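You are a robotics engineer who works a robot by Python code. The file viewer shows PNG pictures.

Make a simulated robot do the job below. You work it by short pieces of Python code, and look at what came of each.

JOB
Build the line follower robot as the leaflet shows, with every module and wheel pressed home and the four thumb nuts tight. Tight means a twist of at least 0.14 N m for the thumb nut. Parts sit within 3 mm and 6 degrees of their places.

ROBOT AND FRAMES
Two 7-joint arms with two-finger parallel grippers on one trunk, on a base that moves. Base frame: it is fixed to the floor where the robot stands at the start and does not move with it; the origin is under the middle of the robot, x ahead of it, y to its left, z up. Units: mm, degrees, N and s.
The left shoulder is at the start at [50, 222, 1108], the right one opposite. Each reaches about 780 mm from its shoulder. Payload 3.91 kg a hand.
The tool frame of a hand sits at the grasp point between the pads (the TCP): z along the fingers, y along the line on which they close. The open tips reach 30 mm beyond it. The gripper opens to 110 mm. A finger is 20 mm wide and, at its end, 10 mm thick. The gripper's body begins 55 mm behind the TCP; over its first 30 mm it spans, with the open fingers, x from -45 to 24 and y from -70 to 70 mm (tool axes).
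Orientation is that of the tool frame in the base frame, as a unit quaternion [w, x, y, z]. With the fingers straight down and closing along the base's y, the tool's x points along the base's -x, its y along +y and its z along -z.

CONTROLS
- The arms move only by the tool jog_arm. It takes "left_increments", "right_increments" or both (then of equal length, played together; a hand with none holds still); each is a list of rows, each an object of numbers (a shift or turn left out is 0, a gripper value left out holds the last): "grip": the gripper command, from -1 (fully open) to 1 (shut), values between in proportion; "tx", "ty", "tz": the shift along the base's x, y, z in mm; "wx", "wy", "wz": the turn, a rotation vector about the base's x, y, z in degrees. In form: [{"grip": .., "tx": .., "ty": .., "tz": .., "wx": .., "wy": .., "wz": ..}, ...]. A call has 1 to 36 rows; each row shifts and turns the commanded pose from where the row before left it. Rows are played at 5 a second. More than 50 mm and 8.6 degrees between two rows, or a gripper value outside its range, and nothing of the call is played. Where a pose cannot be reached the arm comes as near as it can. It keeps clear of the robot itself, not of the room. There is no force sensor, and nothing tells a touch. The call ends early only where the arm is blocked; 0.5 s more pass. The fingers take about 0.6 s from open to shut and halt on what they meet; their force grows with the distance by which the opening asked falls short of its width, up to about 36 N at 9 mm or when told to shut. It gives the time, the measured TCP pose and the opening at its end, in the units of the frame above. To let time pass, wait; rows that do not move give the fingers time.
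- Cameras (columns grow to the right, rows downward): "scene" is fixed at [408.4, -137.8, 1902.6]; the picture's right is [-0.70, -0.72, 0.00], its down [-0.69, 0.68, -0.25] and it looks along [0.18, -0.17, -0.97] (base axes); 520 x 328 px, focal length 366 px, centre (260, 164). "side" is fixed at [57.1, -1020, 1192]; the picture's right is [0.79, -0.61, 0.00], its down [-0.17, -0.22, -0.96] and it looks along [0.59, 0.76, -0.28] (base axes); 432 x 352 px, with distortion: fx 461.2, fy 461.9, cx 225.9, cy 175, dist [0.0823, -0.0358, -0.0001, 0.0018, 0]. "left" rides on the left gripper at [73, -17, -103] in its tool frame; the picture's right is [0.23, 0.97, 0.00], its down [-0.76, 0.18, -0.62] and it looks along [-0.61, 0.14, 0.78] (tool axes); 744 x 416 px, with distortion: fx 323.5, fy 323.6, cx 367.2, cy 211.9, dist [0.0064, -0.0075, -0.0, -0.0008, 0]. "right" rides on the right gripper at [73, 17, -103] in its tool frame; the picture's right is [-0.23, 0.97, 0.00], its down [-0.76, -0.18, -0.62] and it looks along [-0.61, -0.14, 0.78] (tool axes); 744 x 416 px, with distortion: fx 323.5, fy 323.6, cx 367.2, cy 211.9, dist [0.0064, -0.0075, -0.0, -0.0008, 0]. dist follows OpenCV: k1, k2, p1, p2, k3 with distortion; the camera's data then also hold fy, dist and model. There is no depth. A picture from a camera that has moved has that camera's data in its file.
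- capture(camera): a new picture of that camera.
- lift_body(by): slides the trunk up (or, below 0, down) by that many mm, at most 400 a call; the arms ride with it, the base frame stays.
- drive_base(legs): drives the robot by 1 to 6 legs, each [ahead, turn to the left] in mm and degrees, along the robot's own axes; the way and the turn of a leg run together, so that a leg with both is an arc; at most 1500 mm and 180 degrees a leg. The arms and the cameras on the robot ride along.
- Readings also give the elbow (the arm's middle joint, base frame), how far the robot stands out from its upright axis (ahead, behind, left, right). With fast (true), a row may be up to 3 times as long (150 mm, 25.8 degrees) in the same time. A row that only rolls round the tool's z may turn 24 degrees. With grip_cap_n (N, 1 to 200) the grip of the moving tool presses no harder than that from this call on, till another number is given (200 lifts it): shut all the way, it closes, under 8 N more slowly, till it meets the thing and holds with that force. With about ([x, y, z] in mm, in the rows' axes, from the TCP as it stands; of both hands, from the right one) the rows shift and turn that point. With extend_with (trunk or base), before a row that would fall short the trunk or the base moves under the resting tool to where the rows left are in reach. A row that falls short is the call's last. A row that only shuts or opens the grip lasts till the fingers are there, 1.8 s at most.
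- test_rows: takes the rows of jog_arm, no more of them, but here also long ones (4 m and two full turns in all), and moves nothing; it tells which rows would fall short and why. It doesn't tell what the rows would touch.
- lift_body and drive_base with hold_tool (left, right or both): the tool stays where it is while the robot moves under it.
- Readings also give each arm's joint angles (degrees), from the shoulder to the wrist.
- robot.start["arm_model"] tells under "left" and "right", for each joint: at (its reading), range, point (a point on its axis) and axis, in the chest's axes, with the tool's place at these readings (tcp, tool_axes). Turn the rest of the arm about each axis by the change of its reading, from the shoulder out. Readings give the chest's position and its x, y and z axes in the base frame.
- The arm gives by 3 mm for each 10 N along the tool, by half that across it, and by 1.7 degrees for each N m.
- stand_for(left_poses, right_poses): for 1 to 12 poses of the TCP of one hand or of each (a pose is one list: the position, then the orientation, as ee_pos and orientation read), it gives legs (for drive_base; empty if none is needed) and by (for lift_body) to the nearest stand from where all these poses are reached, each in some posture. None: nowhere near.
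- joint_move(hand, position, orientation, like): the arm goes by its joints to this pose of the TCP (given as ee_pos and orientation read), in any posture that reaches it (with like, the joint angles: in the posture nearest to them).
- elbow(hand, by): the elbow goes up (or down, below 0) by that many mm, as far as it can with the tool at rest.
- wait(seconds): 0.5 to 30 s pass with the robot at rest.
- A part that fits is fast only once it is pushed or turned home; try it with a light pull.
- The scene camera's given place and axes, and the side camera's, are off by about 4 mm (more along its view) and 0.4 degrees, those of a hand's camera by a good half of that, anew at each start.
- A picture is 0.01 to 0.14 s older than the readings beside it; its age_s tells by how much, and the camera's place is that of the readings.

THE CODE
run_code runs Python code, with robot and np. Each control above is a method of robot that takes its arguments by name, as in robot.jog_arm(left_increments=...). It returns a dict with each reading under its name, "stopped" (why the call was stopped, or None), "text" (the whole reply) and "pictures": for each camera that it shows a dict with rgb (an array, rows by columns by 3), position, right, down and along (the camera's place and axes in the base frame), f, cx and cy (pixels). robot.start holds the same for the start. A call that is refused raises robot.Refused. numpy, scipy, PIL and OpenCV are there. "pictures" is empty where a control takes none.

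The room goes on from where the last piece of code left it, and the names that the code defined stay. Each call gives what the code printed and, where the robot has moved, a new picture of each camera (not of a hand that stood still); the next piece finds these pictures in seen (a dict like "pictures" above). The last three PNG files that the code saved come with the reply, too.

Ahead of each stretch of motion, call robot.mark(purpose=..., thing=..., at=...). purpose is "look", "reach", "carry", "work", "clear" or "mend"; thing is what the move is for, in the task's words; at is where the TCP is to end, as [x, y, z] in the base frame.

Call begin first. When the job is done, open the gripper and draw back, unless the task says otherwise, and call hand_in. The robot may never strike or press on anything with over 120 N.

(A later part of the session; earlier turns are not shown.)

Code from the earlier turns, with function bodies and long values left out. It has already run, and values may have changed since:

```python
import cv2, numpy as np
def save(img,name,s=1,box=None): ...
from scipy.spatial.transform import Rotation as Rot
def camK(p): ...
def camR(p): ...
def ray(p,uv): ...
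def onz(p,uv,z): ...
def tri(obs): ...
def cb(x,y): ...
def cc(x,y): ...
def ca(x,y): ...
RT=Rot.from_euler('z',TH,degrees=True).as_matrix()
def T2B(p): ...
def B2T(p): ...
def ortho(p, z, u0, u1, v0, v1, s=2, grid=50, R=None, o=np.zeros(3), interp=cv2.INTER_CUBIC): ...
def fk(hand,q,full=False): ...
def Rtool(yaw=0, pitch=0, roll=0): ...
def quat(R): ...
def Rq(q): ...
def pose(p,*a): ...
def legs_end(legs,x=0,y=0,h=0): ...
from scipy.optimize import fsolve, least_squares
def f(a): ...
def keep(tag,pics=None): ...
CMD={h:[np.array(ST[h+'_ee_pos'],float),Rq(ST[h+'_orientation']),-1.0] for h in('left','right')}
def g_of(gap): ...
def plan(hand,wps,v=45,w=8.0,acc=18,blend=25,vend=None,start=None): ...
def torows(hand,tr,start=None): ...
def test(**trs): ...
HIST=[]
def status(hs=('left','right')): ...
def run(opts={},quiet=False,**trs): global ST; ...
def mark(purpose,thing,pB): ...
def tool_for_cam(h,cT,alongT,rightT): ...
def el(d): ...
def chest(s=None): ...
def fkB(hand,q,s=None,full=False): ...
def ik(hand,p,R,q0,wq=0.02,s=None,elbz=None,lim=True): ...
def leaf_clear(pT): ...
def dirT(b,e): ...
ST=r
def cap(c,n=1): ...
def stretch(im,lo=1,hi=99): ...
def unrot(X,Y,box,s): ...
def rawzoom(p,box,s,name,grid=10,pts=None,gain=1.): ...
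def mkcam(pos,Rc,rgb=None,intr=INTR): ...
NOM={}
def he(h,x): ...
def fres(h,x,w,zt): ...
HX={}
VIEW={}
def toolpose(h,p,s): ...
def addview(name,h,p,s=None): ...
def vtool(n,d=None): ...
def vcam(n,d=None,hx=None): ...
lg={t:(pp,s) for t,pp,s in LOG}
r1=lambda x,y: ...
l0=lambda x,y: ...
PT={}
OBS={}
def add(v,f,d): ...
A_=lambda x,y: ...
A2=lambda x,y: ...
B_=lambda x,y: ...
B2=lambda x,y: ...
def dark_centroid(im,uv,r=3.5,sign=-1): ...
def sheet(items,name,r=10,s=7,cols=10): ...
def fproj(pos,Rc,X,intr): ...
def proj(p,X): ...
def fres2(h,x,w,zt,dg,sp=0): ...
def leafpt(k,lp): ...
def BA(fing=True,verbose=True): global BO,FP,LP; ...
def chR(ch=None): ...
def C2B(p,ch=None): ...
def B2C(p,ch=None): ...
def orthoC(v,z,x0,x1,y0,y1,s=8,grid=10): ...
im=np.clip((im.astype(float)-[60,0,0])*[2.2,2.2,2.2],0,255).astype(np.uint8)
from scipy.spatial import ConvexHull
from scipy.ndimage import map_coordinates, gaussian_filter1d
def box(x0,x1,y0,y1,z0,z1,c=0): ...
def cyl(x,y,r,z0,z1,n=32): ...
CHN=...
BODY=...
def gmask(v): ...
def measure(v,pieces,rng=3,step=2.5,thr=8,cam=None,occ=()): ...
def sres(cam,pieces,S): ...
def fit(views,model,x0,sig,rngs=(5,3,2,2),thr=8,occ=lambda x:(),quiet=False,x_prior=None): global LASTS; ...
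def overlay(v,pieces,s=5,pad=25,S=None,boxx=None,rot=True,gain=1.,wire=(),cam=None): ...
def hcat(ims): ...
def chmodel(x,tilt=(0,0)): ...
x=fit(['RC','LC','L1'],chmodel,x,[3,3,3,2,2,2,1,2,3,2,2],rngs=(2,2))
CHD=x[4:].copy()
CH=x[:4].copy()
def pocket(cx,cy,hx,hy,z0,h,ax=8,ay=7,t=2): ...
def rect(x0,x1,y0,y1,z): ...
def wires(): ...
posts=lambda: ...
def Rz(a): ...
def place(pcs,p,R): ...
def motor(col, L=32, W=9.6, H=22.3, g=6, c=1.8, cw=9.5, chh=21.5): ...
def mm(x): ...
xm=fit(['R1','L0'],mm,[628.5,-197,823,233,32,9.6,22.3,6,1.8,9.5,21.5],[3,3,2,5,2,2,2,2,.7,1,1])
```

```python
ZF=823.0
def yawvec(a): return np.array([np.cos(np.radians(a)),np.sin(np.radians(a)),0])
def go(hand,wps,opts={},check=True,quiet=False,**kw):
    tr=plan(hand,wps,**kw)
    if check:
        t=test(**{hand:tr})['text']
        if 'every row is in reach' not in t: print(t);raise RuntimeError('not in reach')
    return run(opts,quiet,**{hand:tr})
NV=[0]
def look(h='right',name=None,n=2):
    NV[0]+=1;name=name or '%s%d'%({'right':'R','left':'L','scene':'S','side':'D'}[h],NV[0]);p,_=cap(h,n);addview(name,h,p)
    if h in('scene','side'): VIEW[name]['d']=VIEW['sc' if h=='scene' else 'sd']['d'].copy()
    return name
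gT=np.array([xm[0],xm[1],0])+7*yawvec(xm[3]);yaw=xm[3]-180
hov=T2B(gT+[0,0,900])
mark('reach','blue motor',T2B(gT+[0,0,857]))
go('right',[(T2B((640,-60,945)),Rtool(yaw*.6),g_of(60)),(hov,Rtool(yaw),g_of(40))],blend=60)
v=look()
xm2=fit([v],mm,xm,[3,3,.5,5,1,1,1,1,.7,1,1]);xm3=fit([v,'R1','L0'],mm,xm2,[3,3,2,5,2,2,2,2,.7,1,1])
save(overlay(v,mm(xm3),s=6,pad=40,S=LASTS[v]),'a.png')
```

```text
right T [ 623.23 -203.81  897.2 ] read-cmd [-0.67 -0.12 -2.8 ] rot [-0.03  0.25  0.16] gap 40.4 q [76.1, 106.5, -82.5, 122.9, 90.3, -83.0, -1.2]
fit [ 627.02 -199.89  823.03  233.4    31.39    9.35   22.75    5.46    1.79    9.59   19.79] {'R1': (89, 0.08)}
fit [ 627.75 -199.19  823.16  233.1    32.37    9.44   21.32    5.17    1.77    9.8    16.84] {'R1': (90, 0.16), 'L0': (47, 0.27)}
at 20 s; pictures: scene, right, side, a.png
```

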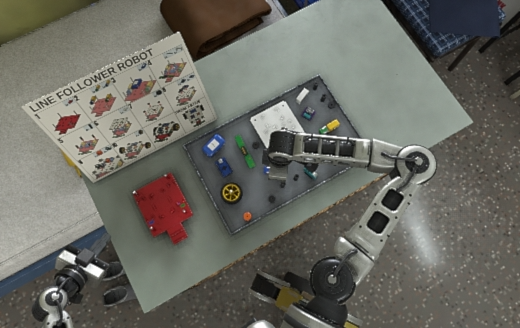

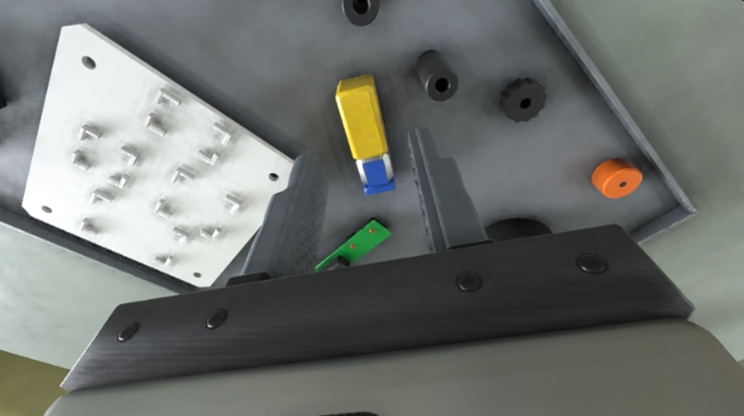

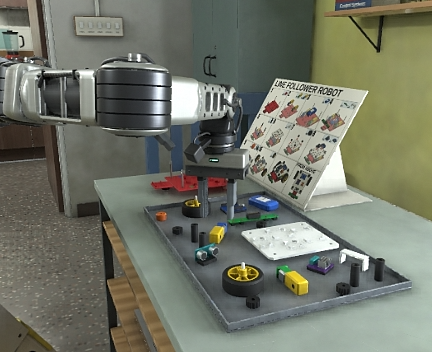

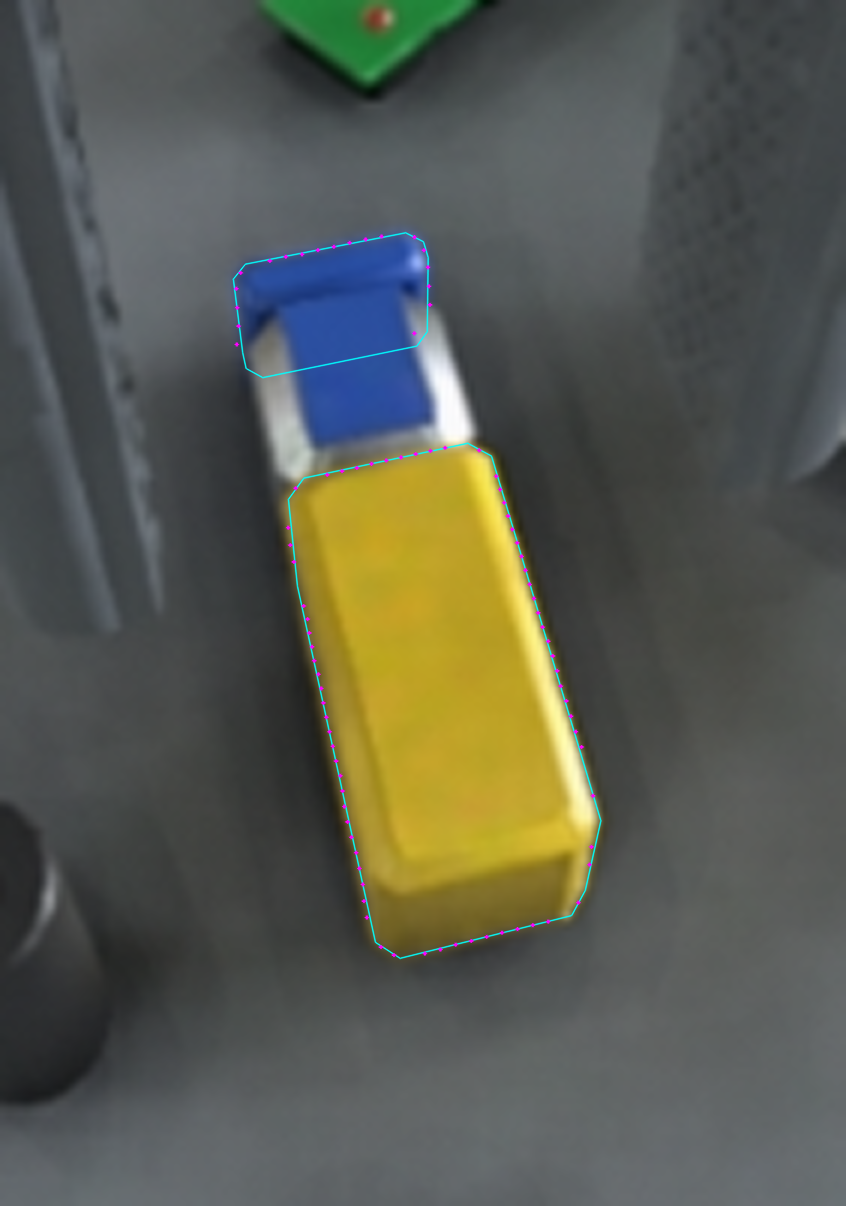

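```python
NV[0]=100
VIEW['R100']=VIEW.pop('R1');addview('R1','right',lg['drove'][0]['right'],lg['drove'][1])
print(ST['chest position'],ST['time_s'],[ (h[1]['chest position'][2],h[1]['time_s']) for h in HIST])
def autoobs(v,keys,rad=2.2):
    c=vcam(v);m=gmask(v);it=[]
    for k in keys:
        uv=proj(c,PT[k]);dist=(PT[k]-c['position'])@c['along']
        if dist>0 and 8<uv[0]<736 and 8<uv[1]<408 and not m[int(uv[1])-5:int(uv[1])+6,int(uv[0])-5:int(uv[0])+6].any():
            r=max(3,(1.7 if k=='buz' else 3.4)*323/dist+1);OBS[k,v]=dark_centroid(VIEW[v]['rgb'],uv,r);it.append((k,VIEW[v]['rgb'],OBS[k,v]));print(k,OBS[k,v]-uv)
    return it
it=autoobs('R100',['buz','nutA','nutB','sp1','sp2','dFL','dFR','dRR','dRL']);sheet(it,'a.png',cols=len(it))
BA()
```

```text
[145.8, -27.7, 1105.9] 19.8 [(1107.1, 9.0), (1104.8, 10.6), (1107.7, 17.1), (1105.9, 19.8)]
buz [-0.26 -3.79]
nutA [-2.05 -3.31]
sp1 [-0.43 -6.21]
sp2 [ 0.87 -8.69]
dFR [ 0.23 -4.67]
dRR [-0.08 -3.14]
dRL [-0.78 -2.72]
cost 65.58779097727876 312 145
HX {'left': array([ 1.01, -0.26,  2.1 , -0.09,  0.13, -0.02]), 'right': array([-0.64,  1.11,  0.66, -0.02,  0.04,  0.24])} sd [0.47 0.24 0.62 0.06 0.09 0.07 0.45 0.27 0.6  0.08 0.1  0.07]
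FP [ 9.78 29.68  0.85  0.15] LP [  0.44  -2.03   5.85   0.19   0.65  -0.29  88.   100.96   0.72] BO [ 0.58 -0.18 -0.02]
L0 [ 0.22 -0.1   0.12 -0.03 -0.04  0.03] {}
L1 [-0.27  0.15 -0.18  0.02  0.06  0.06] {}
LC [-0.1   0.23  0.31 -0.01 -0.02  0.02] {}
R0 [-0.23  0.1  -0.24  0.01  0.04  0.01] {}
R1 [-0.29 -0.78 -0.2  -0.01  0.03 -0.03] {'nutA': array([0. , 1.2]), 'sp2': array([-0.3, -1. ])}
R100 [0.97 0.28 0.73 0.   0.01 0.  ] {}
RA [-0.04 -0.81 -0.47 -0.02  0.01 -0.04] {}
RB [ 0.2  -0.01  0.27 -0.02 -0.04  0.02] {}
RC [-0.08  0.56 -0.14  0.   -0.01 -0.04] {}
sc [ 0.21 -1.75 -3.75 -0.16  0.19 -0.26] {}
sd [-0.51  0.16 -0.57 -0.    0.23 -0.29] {}
buz [550.9  -61.97 836.85]
nutA [ 560.05 -149.52  834.33]
nutB [ 727.37 -189.61  834.5 ]
sp1 [ 579.73 -198.25  856.66]
sp2 [ 578.3  -243.75  857.28]
dFL [ 681.71 -227.39  835.35]
dFR [ 680.69 -326.8   835.86]
dRR [ 796.94 -328.09  835.46]
green [670.86  85.2  840.54]
FL [631.22 197.64 841.05]
FR [630.88  72.99 840.1 ]
RL [776.53 197.31 839.59]
RR [775.59  72.32 840.61]
blue [671.16 185.16 840.23]
dRL [ 798.73 -228.57  834.53]
pin1 [ 590.92 -387.78  864.53]
pin2 [622.13 -83.46 863.26]
at 20 s; pictures: a.png
```

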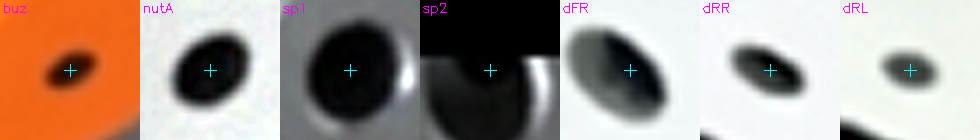

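```python
def tcp_from_pic(h,p):
    R=camR(p).T@NOM[h][1];return p['position']-R@NOM[h][0]
p,_=cap('right');print(B2T(tcp_from_pic('right',p)),B2T(tcp_from_pic('right',seen['right'])),B2T(CMD['right'][0]),B2T(ST['right_ee_pos']),B2T(fkB('right',ST['right_joint angles'])[0]))
print(robot.capture(camera='right').keys(),robot.capture(camera='right')['text'])
print(ST['pictures'].keys())
t=robot.test_rows(right_increments=[dict(tz=-1)]);print(t)
OBS.pop(('sp2','R100'));OBS['dFR','R100']+=(-2,.4)
BA()
```

```text
[ 624.01 -204.89  897.84] [ 624.01 -204.89  897.84] [ 623.89 -203.69  900.  ] [ 623.23 -203.81  897.2 ] [ 625.08 -203.84  898.94]
dict_keys(['stopped', 'text', 'taken', 'pictures']) taken
dict_keys([])
{'stopped': None, 'text': 'every row is in reach', 'every row is in reach': '', 'pictures': {}}
cost 60.769624876902064 310 145
HX {'left': array([ 1.02, -0.26,  2.11, -0.08,  0.14, -0.03]), 'right': array([-0.59,  1.21,  0.75,  0.02,  0.02,  0.26])} sd [0.46 0.24 0.62 0.06 0.09 0.07 0.45 0.27 0.6  0.08 0.1  0.07]
FP [ 9.79 29.71  0.85  0.17] LP [  0.5   -2.09   5.83   0.17   0.63  -0.32  88.   100.97   0.72] BO [ 0.55  0.06 -0.03]
L0 [ 0.25 -0.13  0.1  -0.04 -0.03  0.03] {}
L1 [-0.26  0.12 -0.17  0.01  0.06  0.06] {}
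LC [-0.07  0.24  0.31 -0.01 -0.02  0.02] {}
R0 [-0.26  0.13 -0.23  0.01  0.05  0.01] {}
R1 [-0.25 -0.79 -0.16 -0.02  0.04 -0.01] {'nutA': array([0. , 0.9]), 'sp1': array([-0.1, -1. ])}
R100 [ 0.71  0.36  0.56  0.01 -0.01 -0.03] {}
RA [-0.07 -0.81 -0.44 -0.02  0.01 -0.04] {}
RB [ 0.22 -0.03  0.26 -0.02 -0.04  0.02] {}
RC [-0.07  0.56 -0.12  0.   -0.   -0.03] {}
sc [ 0.21 -1.63 -3.35 -0.19  0.19 -0.22] {}
sd [-0.3  -1.56 -0.26  0.01  0.26 -0.25] {}
buz [550.9  -62.11 836.83]
nutA [ 559.94 -149.71  834.58]
nutB [ 727.4  -189.66  834.72]
sp1 [ 579.5  -198.35  856.9 ]
sp2 [ 579.24 -243.85  856.92]
dFL [ 682.12 -227.59  835.08]
dFR [ 681.23 -327.45  835.57]
dRR [ 797.94 -328.62  834.55]
green [670.97  85.12 840.42]
FL [631.25 197.58 841.01]
FR [630.93  72.91 840.06]
RL [776.61 197.26 839.54]
RR [775.74  72.23 840.52]
blue [671.19 185.1  840.19]
dRL [ 799.   -228.64  834.2 ]
pin1 [ 591.51 -388.08  864.29]
pin2 [622.19 -83.62 863.28]
at 20 s; pictures: scene, side
```

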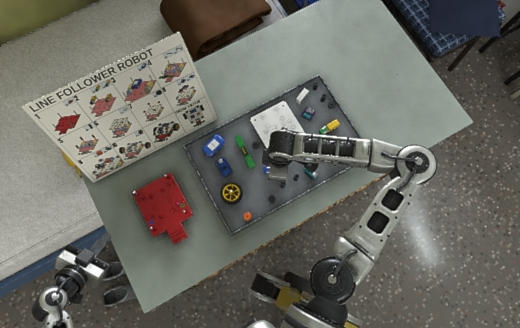

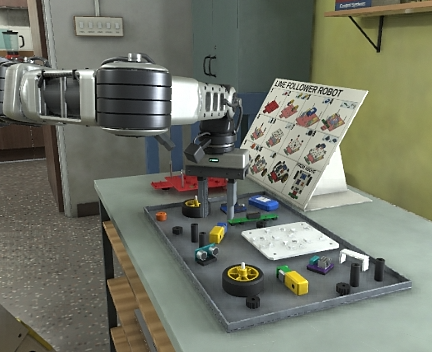

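```python
xm=fit(['R100','R1','L0'],mm,[627.9,-199.2,823,233,32,9.5,22.3,5.5,1.8,9.5,20.5],[3,3,2,5,2,2,2,2,.7,1,1])
gT=np.array([xm[0],xm[1],0])+7*yawvec(xm[3]);yaw=xm[3]-180
off=vtool('R100')[0]-CMD['right'][0];print(B2T(off))
pg=T2B(gT+[0,0,857.5])-off*[1,1,.5]
tr=plan('right',[(pg,Rtool(yaw),g_of(34))],v=25,acc=12)
tr+=[(pg,Rtool(yaw),1.0)]
run(right=tr)
vg=look()
def inhand(v,pcs,x): # x: position and rotation vector of the part in the tool frame (part z up = -tool z)
    P,R=vtool(v);return place(pcs,P+R@x[:3],R@Rot.from_rotvec(x[3:6],degrees=True).as_matrix()@np.diag([1.,-1,-1]))
MD=xm[4:].copy()
xh=fit([vg],lambda x:inhand(vg,motor('blue',*MD),x),[-7,0,34,0,0,0],[3,1,2,.5,1,.5])
save(overlay(vg,inhand(vg,motor('blue',*MD),xh),s=6,pad=40,S=LASTS[vg]),'a.png')
```

```text
fit [ 628.25 -198.94  823.02  233.15   31.95    9.5    21.22    6.      1.89    9.74   18.64] {'R100': (89, 0.1), 'R1': (57, 0.22), 'L0': (48, 0.2)}
[ 0.29 -0.11 -1.93]
right T [ 624.34 -203.73  857.7 ] read-cmd [ 0.58  0.7  -0.76] rot [ 0.13  0.22 -0.02] gap 18.7 q [72.1, 104.9, -87.7, 121.8, 86.1, -74.9, -0.4]
fit [-6.23  0.05 33.39 -0.06  0.33 -0.07] {'R101': (58, 0.14)}
at 22 s; pictures: scene, right, side, a.png
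```

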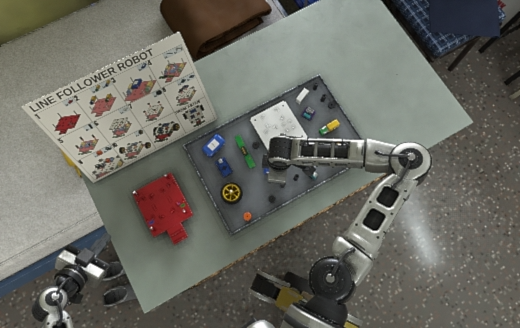

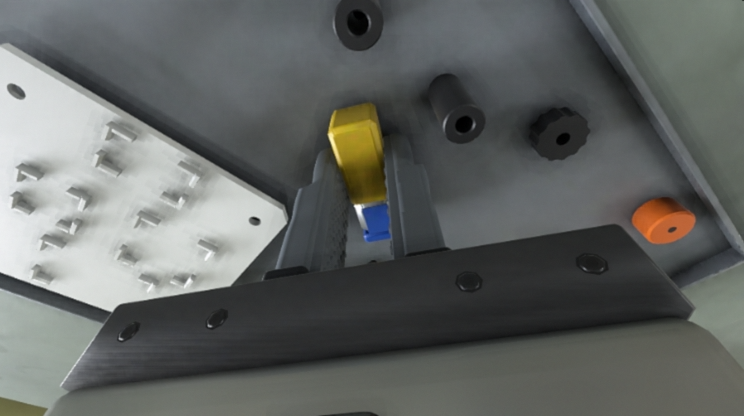

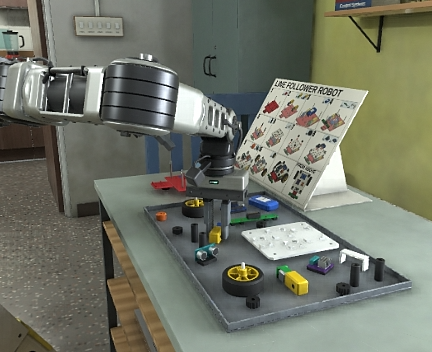

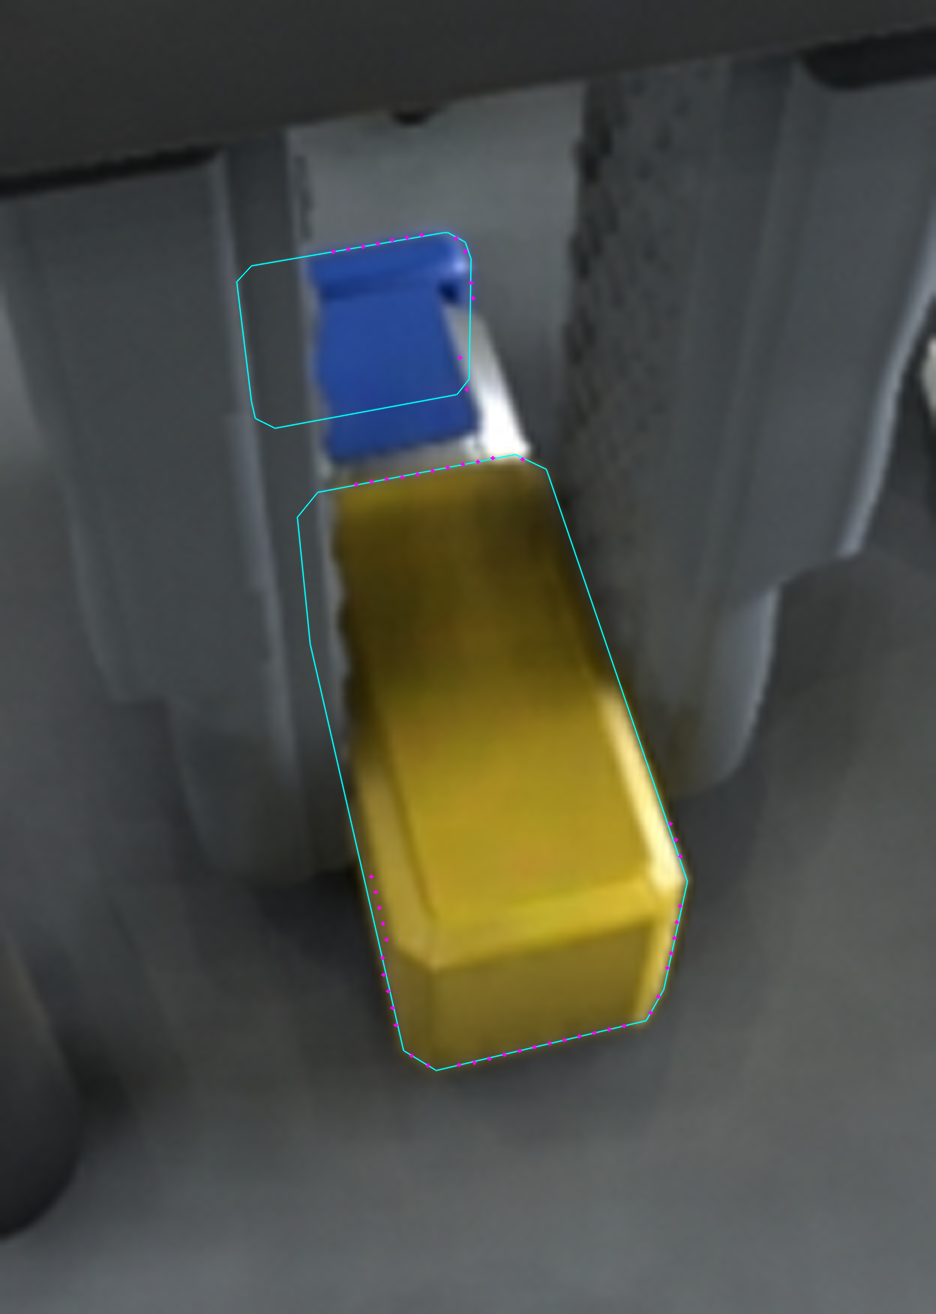

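```python
FLIP=np.diag([1.,-1,-1])
def tool_for(xh,pB,RB_):
    Rin=Rot.from_rotvec(xh[3:6],degrees=True).as_matrix()@FLIP;R=RB_@Rin.T;return pB-R@xh[:3],R
xh_=np.r_[xh[:3],0,0,0]
ph,Rh=tool_for(xh_,C2B((8.8,50,10)),chR());print(B2T(ph))
p0=CMD['right'][0];y0=yaw
mark('carry','blue motor',tool_for(xh_,C2B((8.8,50,0)),chR())[0])
go('right',[(p0+[0,0,65],None),(T2B((680,-20,945)),Rtool(y0+65)),(ph+[0,0,52],Rh),(ph,Rh)],blend=22,vend=10)
vr=look();vl=look('left')
```

```text
[719.18 185.1  883.81]
right T [719.72 186.56 882.7 ] read-cmd [ 0.54  1.46 -1.11] rot [-0.2  -0.26  0.04] gap 18.7 q [82.9, 26.6, -82.8, 62.7, 82.3, -90.7, -108.9]
at 26 s; pictures: scene, right, side
```

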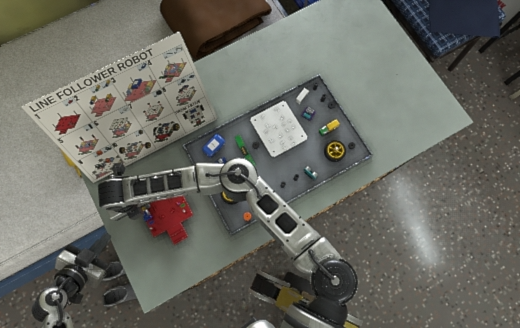

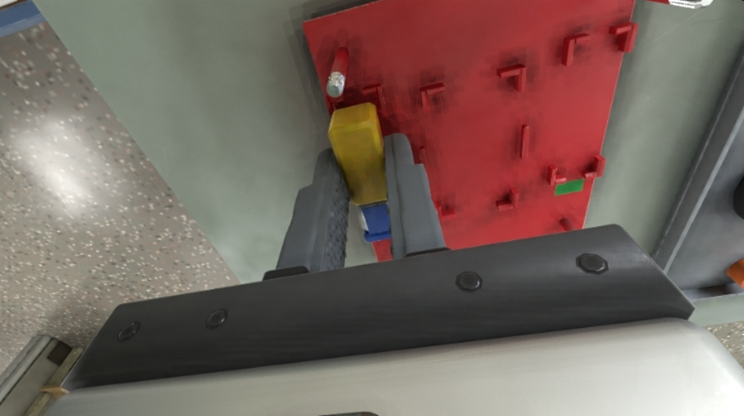

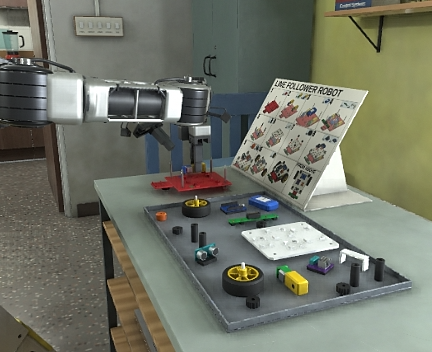

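```python
def chpcs(x):  # x: u,v,z,yaw,tiltx,tilty
    return chmodel(np.r_[x[:4],CHD],x[4:6])
def fitj(views,model,x0,sig,rngs=(5,3,2,2),thr=8,vs=(.6,.07),occ=lambda x:(),quiet=False,store=True):
    """model(x,tool) -> pieces; tool: dict view->(P,R). Fits x and the views' small pose errors."""
    n=len(x0);x=np.r_[x0,np.zeros(6*len(views))];xp=x.copy();sg=np.r_[sig,np.tile([vs[0]]*3+[vs[1]]*3,len(views))]
    base={v:(VIEW[v]['d'].copy() if VIEW[v]['h'] not in NOM or VIEW[v].get('fixed') else np.zeros(6)) for v in views}
    def st(x):
        D={v:base[v]+x[n+6*i:n+6*i+6] for i,v in enumerate(views)};return {v:vcam(v,D[v]) for v in views},{v:vtool(v,D[v]) for v in views},D
    def pcs_(x,T):
        pc=model(x[:n],T);return pc if isinstance(pc,dict) else {v:pc for v in views}
    for rg in rngs:
        cams,T,D=st(x);pc=pcs_(x,T);S={v:measure(v,pc[v],rg,thr=thr,cam=cams[v],occ=occ(x)) for v in views}
        def res(x):
            cams,T,D=st(x);pc=pcs_(x,T);return np.concatenate([sres(cams[v],pc[v],S[v])/.6 for v in views]+[(x-xp)/sg/3]*9)
        o=least_squares(res,x,loss='cauchy',f_scale=1.,x_scale=np.minimum(sg,1));x=o.x
    cams,T,D=st(x);pc=pcs_(x,T)
    if store:
        for v in views: VIEW[v]['d']=D[v]
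    global LASTS,LASTP;LASTS=S;LASTP=pc
    if not quiet: print('fitj',x[:n],{v:(len(S[v]),round(float(np.median(np.abs(sres(cams[v],pc[v],S[v])))),2) if S[v] else 0,D[v].round(2)) for v in views})
    return x[:n]
def part_in(T,pcs,x):
    P,R=T;return place(pcs,P+R@x[:3],R@Rot.from_rotvec(x[3:6],degrees=True).as_matrix()@FLIP)
def relC(v,xh,xc):
    P,R=vtool(v);Rc=chR(xc[:4])@Rot.from_rotvec([xc[4],xc[5],0],degrees=True).as_matrix();pp=P+R@xh[:3];Rp=R@Rot.from_rotvec(xh[3:6],degrees=True).as_matrix()@FLIP
    return (pp-T2B(xc[:3]))@Rc,Rot.from_matrix(Rc.T@Rp).as_euler('xyz',degrees=True)
SCH=[5,5,1,2,.3,.3]
x=fitj([vr,vl],lambda x,T:chpcs(x[:6])+part_in(T[vr],motor('bluered',*MD),x[6:]),np.r_[CH,0,0,xh],SCH+[1,.3,1,.3,1,.3])
print(relC(vr,x[6:],x[:6]))
CH=x[:4].copy()
def wires():
    W=pocket(8.8,50,32.6,10.2,0,4.8,7.5,5)+pocket(8.8,-50,32.6,10.2,0,4.8,7.5,5)+pocket(1.2,0,34.6,18.9,0,4.8,7.5,7.5)
    W+=[rect(-7.8,10.2,s*23,s*25,3) for s in(-1,1)]+[rect(a,a+2,-21,21,3) for a in(-117.3,-96)]
    return [C2B(w) for w in W]
save(overlay(vr,LASTP[vr],s=4,wire=wires(),boxx=(290,0,660,270),gain=1.3,S=LASTS[vr]),'a.png');save(overlay(vl,LASTP[vl],s=6,wire=wires(),boxx=(75,70,375,195),gain=1.3,S=LASTS[vl]),'b.png')
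```

```text
fitj [704.29 134.87 840.23  -0.35   0.01   0.1   -5.98   0.16  33.01   0.17   0.51   0.08] {'R102': (228, 0.17, array([-0.44,  0.12, -0.4 , -0.04, -0.  , -0.01])), 'L103': (237, 0.19, array([ 0.43, -0.12,  0.48,  0.02, -0.01,  0.02]))}
(array([ 8.46, 50.69,  9.15]), array([-0.08, -0.87,  0.19]))
at 26 s; pictures: a.png, b.png
```

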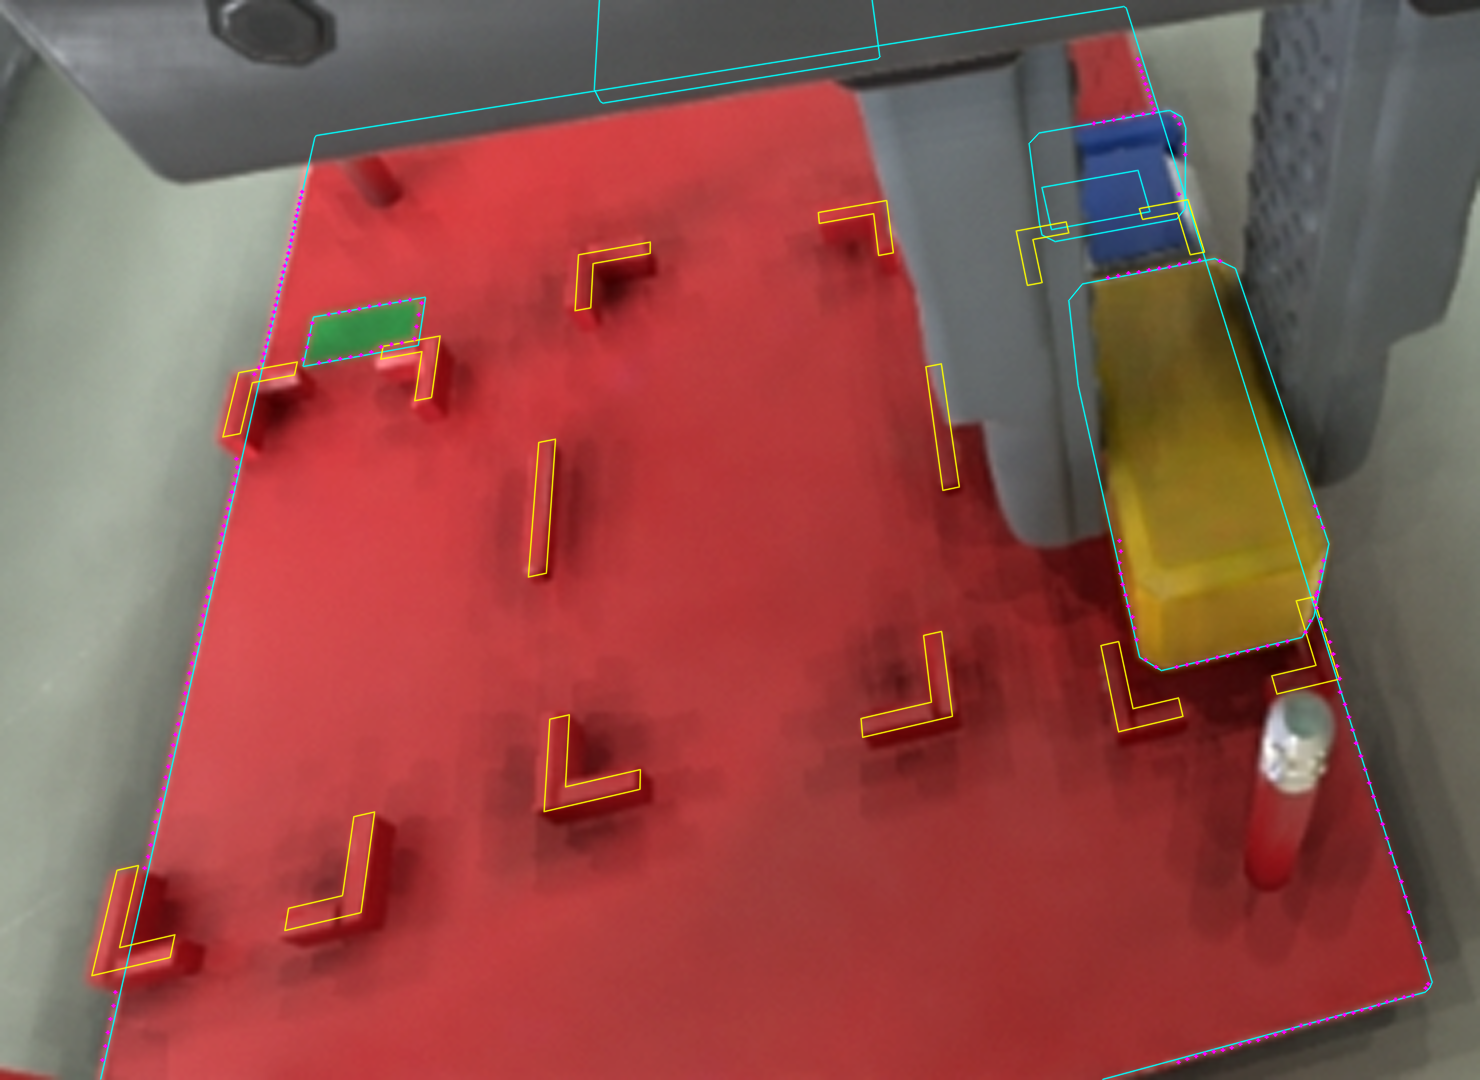

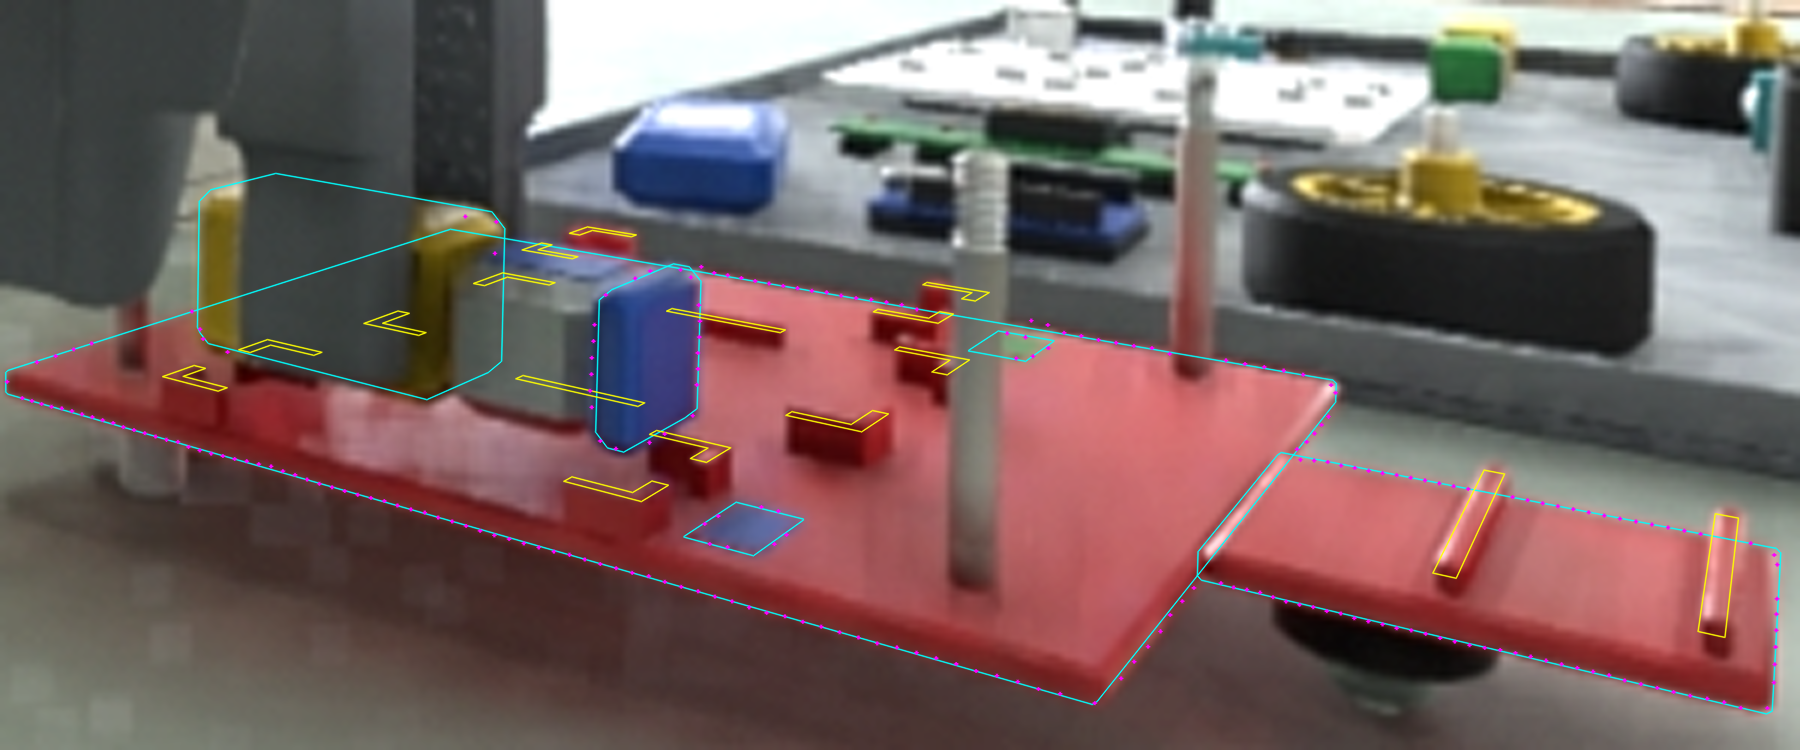

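```python
vs_=look('scene');vd_=look('side')
a=ortho(vcam('sc'),835,500,860,-500,230,s=2);b=ortho(vcam(vs_),835,500,860,-500,230,s=2)
save(np.vstack([a,b]),'a.png')
save(np.vstack([VIEW['sd']['rgb'][160:340,130:420],VIEW[vd_]['rgb'][160:340,130:420]]),'b.png',4)
print(HIST[3][1]['text'])
```

```text
time_s: 19.8
left_ee_pos: [725.5, 128.4, 914.9]
left_orientation: [0.373, 0.561, 0.719, -0.172]
left_finger_gap: 0.0
left_joint angles: [89.3, 7.6, -105.7, 46.7, -35.0, 49.3, 100.3]
left_elbow: [386.6, 319.8, 1098.0]
right_ee_pos: [551.1, -355.3, 897.2]
right_orientation: [-0.002, -0.329, 0.944, 0.001]
right_finger_gap: 40.4
right_joint angles: [76.1, 106.5, -82.5, 122.9, 90.3, -83.0, -1.2]
right_elbow: [312.9, -515.0, 1125.2]
right joints allow a turn about the tool's z of: [170.0, -170.0]
trunk travel left (down, up): [-350.0, 132.0]
robot x, y, heading: [145.5, -29.8, 20.8]
stands out: [652.0, 293.0, 313.0, 570.0]
chest position: [145.8, -27.7, 1105.9]
chest axes: [[0.9366, 0.3504, 0.0001], [-0.3504, 0.9366, 0.0], [-0.0001, 0.0, 1.0]]
at 26 s; pictures: a.png, b.png
```

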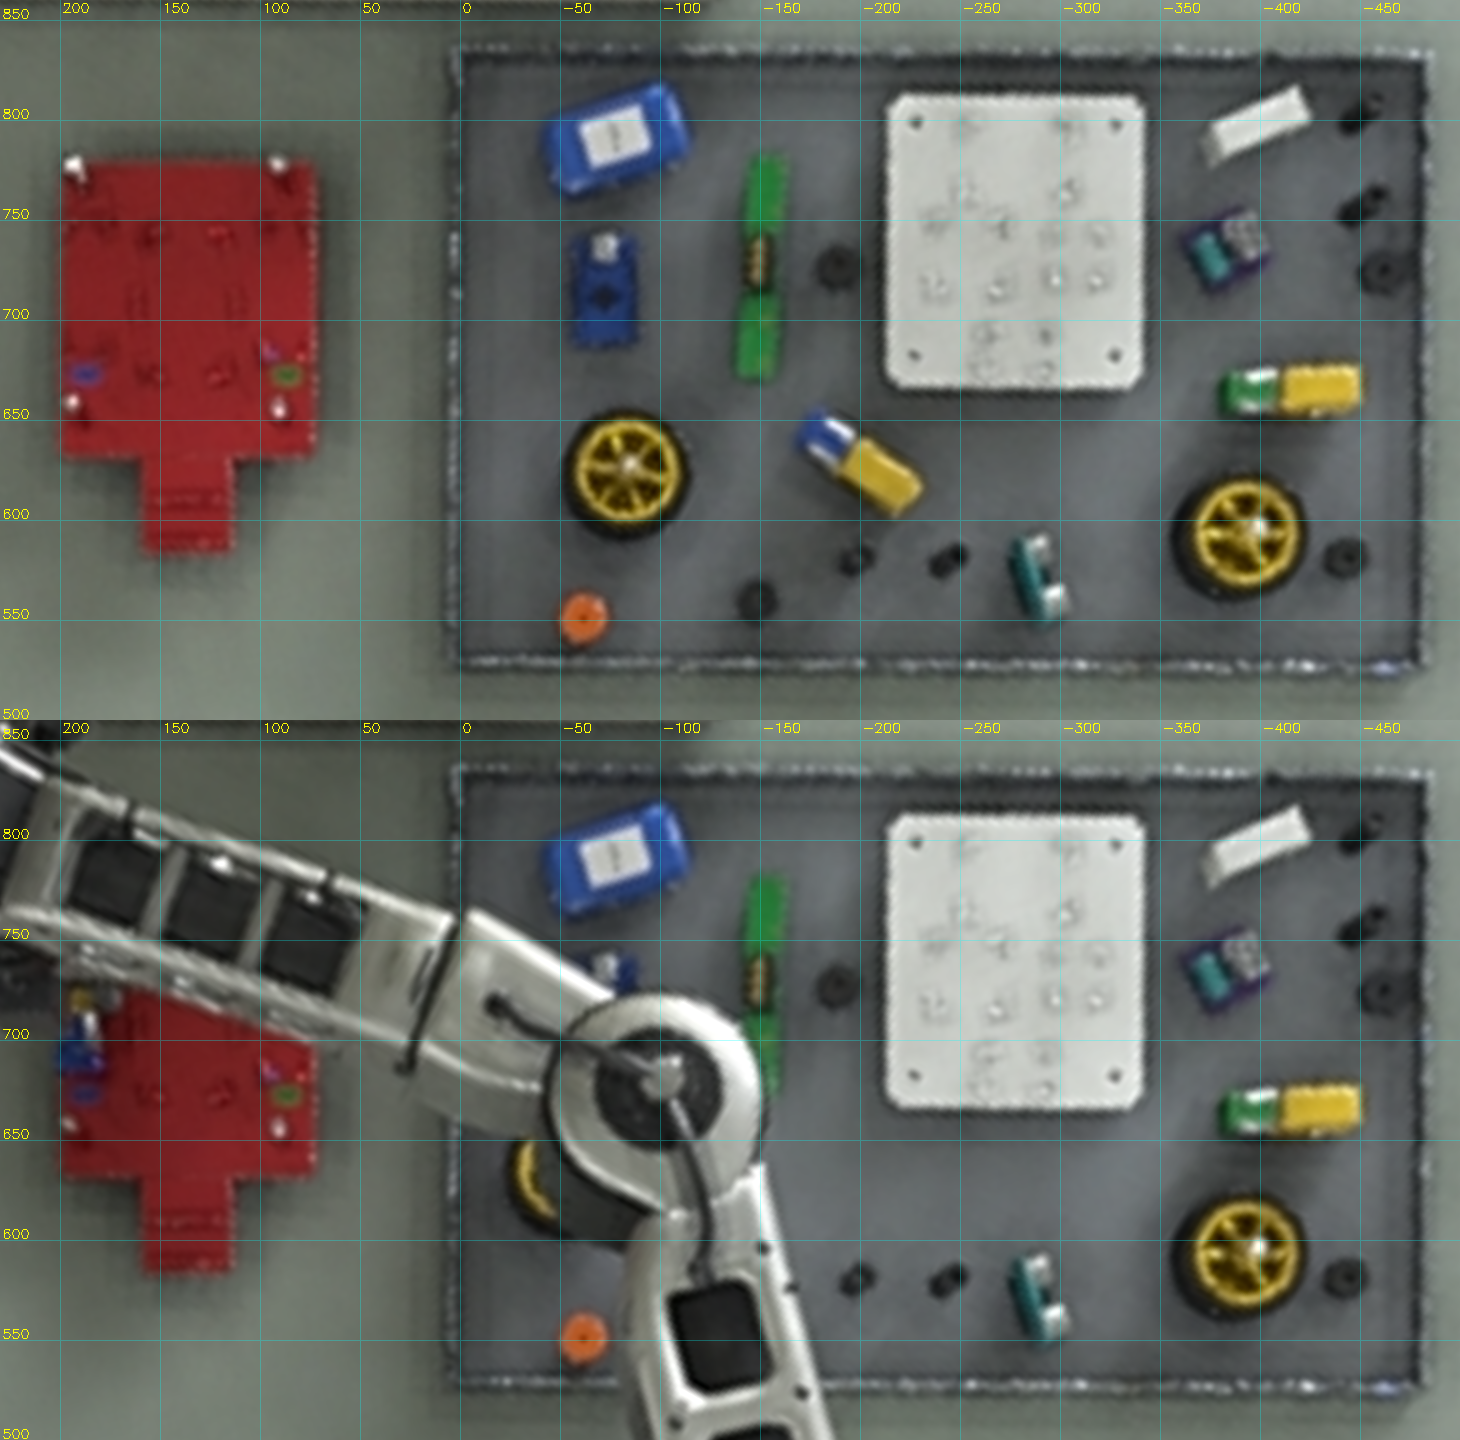

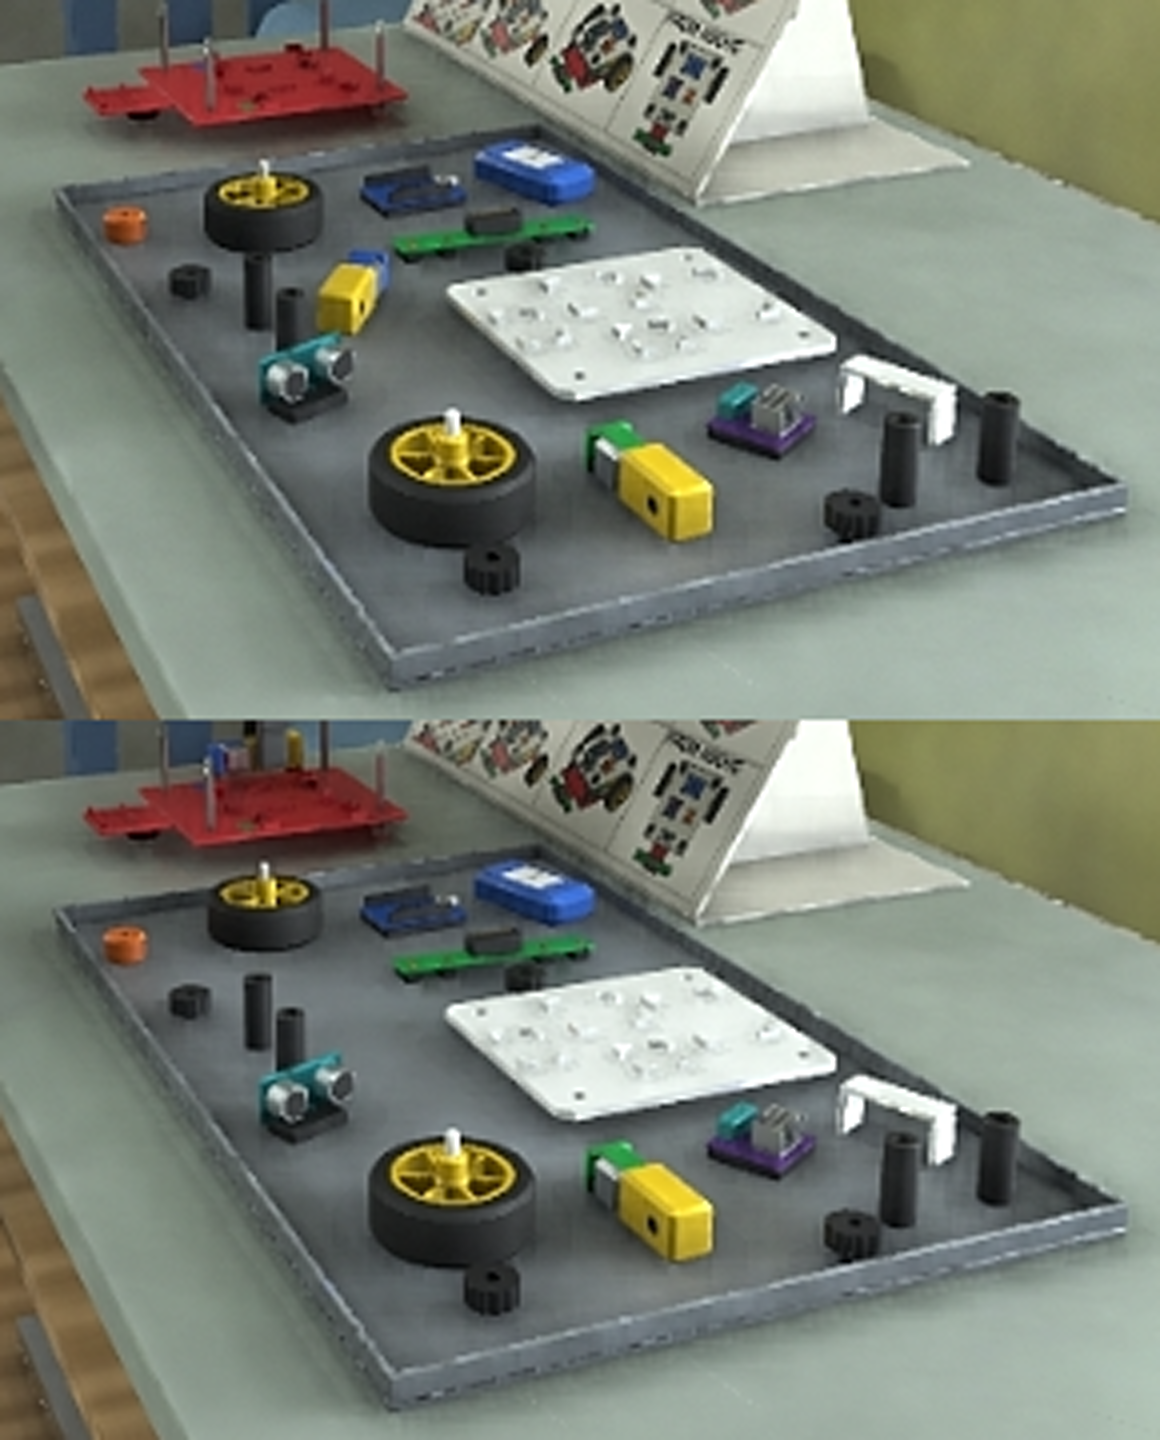

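```python
xh=x[6:].copy();xc=x[:6].copy()
def nudge(hand,dC,dyaw=0,about=None,dR=None,start=None):
    p,R,g=CMD[hand] if start is None else start
    D=chR()@Rot.from_rotvec([0,0,dyaw] if dR is None else dR,degrees=True).as_matrix()@chR().T
    a=p if about is None else about
    return a+D@(p-a)+chR()@np.array(dC,float),D@R
p1,R1_=nudge('right',(.5,-.7,-3),dR=(0,.4,-.2),about=CMD['right'][0]+[0,0,-33])
tr=[(p1,R1_,1.0)]+[(p1+[0,0,-d],R1_,1.0) for d in(2,4,5.5,7)]
run(right=tr)
def check(pcs,xh,sig=[1,.3,1,.3,1,.3],sch=[5,5,1,2,1.5,1.5],show=True,extra=lambda xc:[],bl=(75,70,375,195),br=(200,0,660,270),rngs=(5,3,2,2)):
    global vr,vl
    vr=look();vl=look('left')
    x=fitj([vr,vl],lambda x,T:chpcs(x[:6])+extra(x[:6])+part_in(T[vr],pcs,x[6:]),np.r_[CH,0,0,xh],list(sch)+list(sig),rngs=rngs)
    print('rel',*relC(vr,x[6:],x[:6]),'tcp-cmd',B2T(vtool(vr)[0]-CMD['right'][0]))
    if show: save(overlay(vr,LASTP[vr],s=3,boxx=br,gain=1.3,S=LASTS[vr]),'a.png');save(overlay(vl,LASTP[vl],s=5,boxx=bl,gain=1.3,S=LASTS[vl]),'b.png')
    return x
x=check(motor('bluered',*MD),xh)
```

```text
right T [719.22 185.29 874.  ] read-cmd [-0.68  0.9   0.19] rot [ 0.31 -0.13  0.13] gap 18.7 q [81.9, 26.6, -82.7, 62.2, 82.2, -89.8, -109.5]
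fitj [703.74 135.89 841.31  -0.36  -2.79  -0.65  -6.03   0.02  33.02   0.4    0.58   0.09] {'R106': (212, 0.16, array([-0.38,  0.02, -0.69, -0.  , -0.01,  0.  ])), 'L107': (249, 0.18, array([ 0.39, -0.04,  0.26,  0.  ,  0.01,  0.01]))}
rel [ 8.88 49.67  2.05] [3.4  0.3  0.13] tcp-cmd [-0.81  1.04  0.24]
at 28 s; pictures: scene, right, side, a.png, b.png
```

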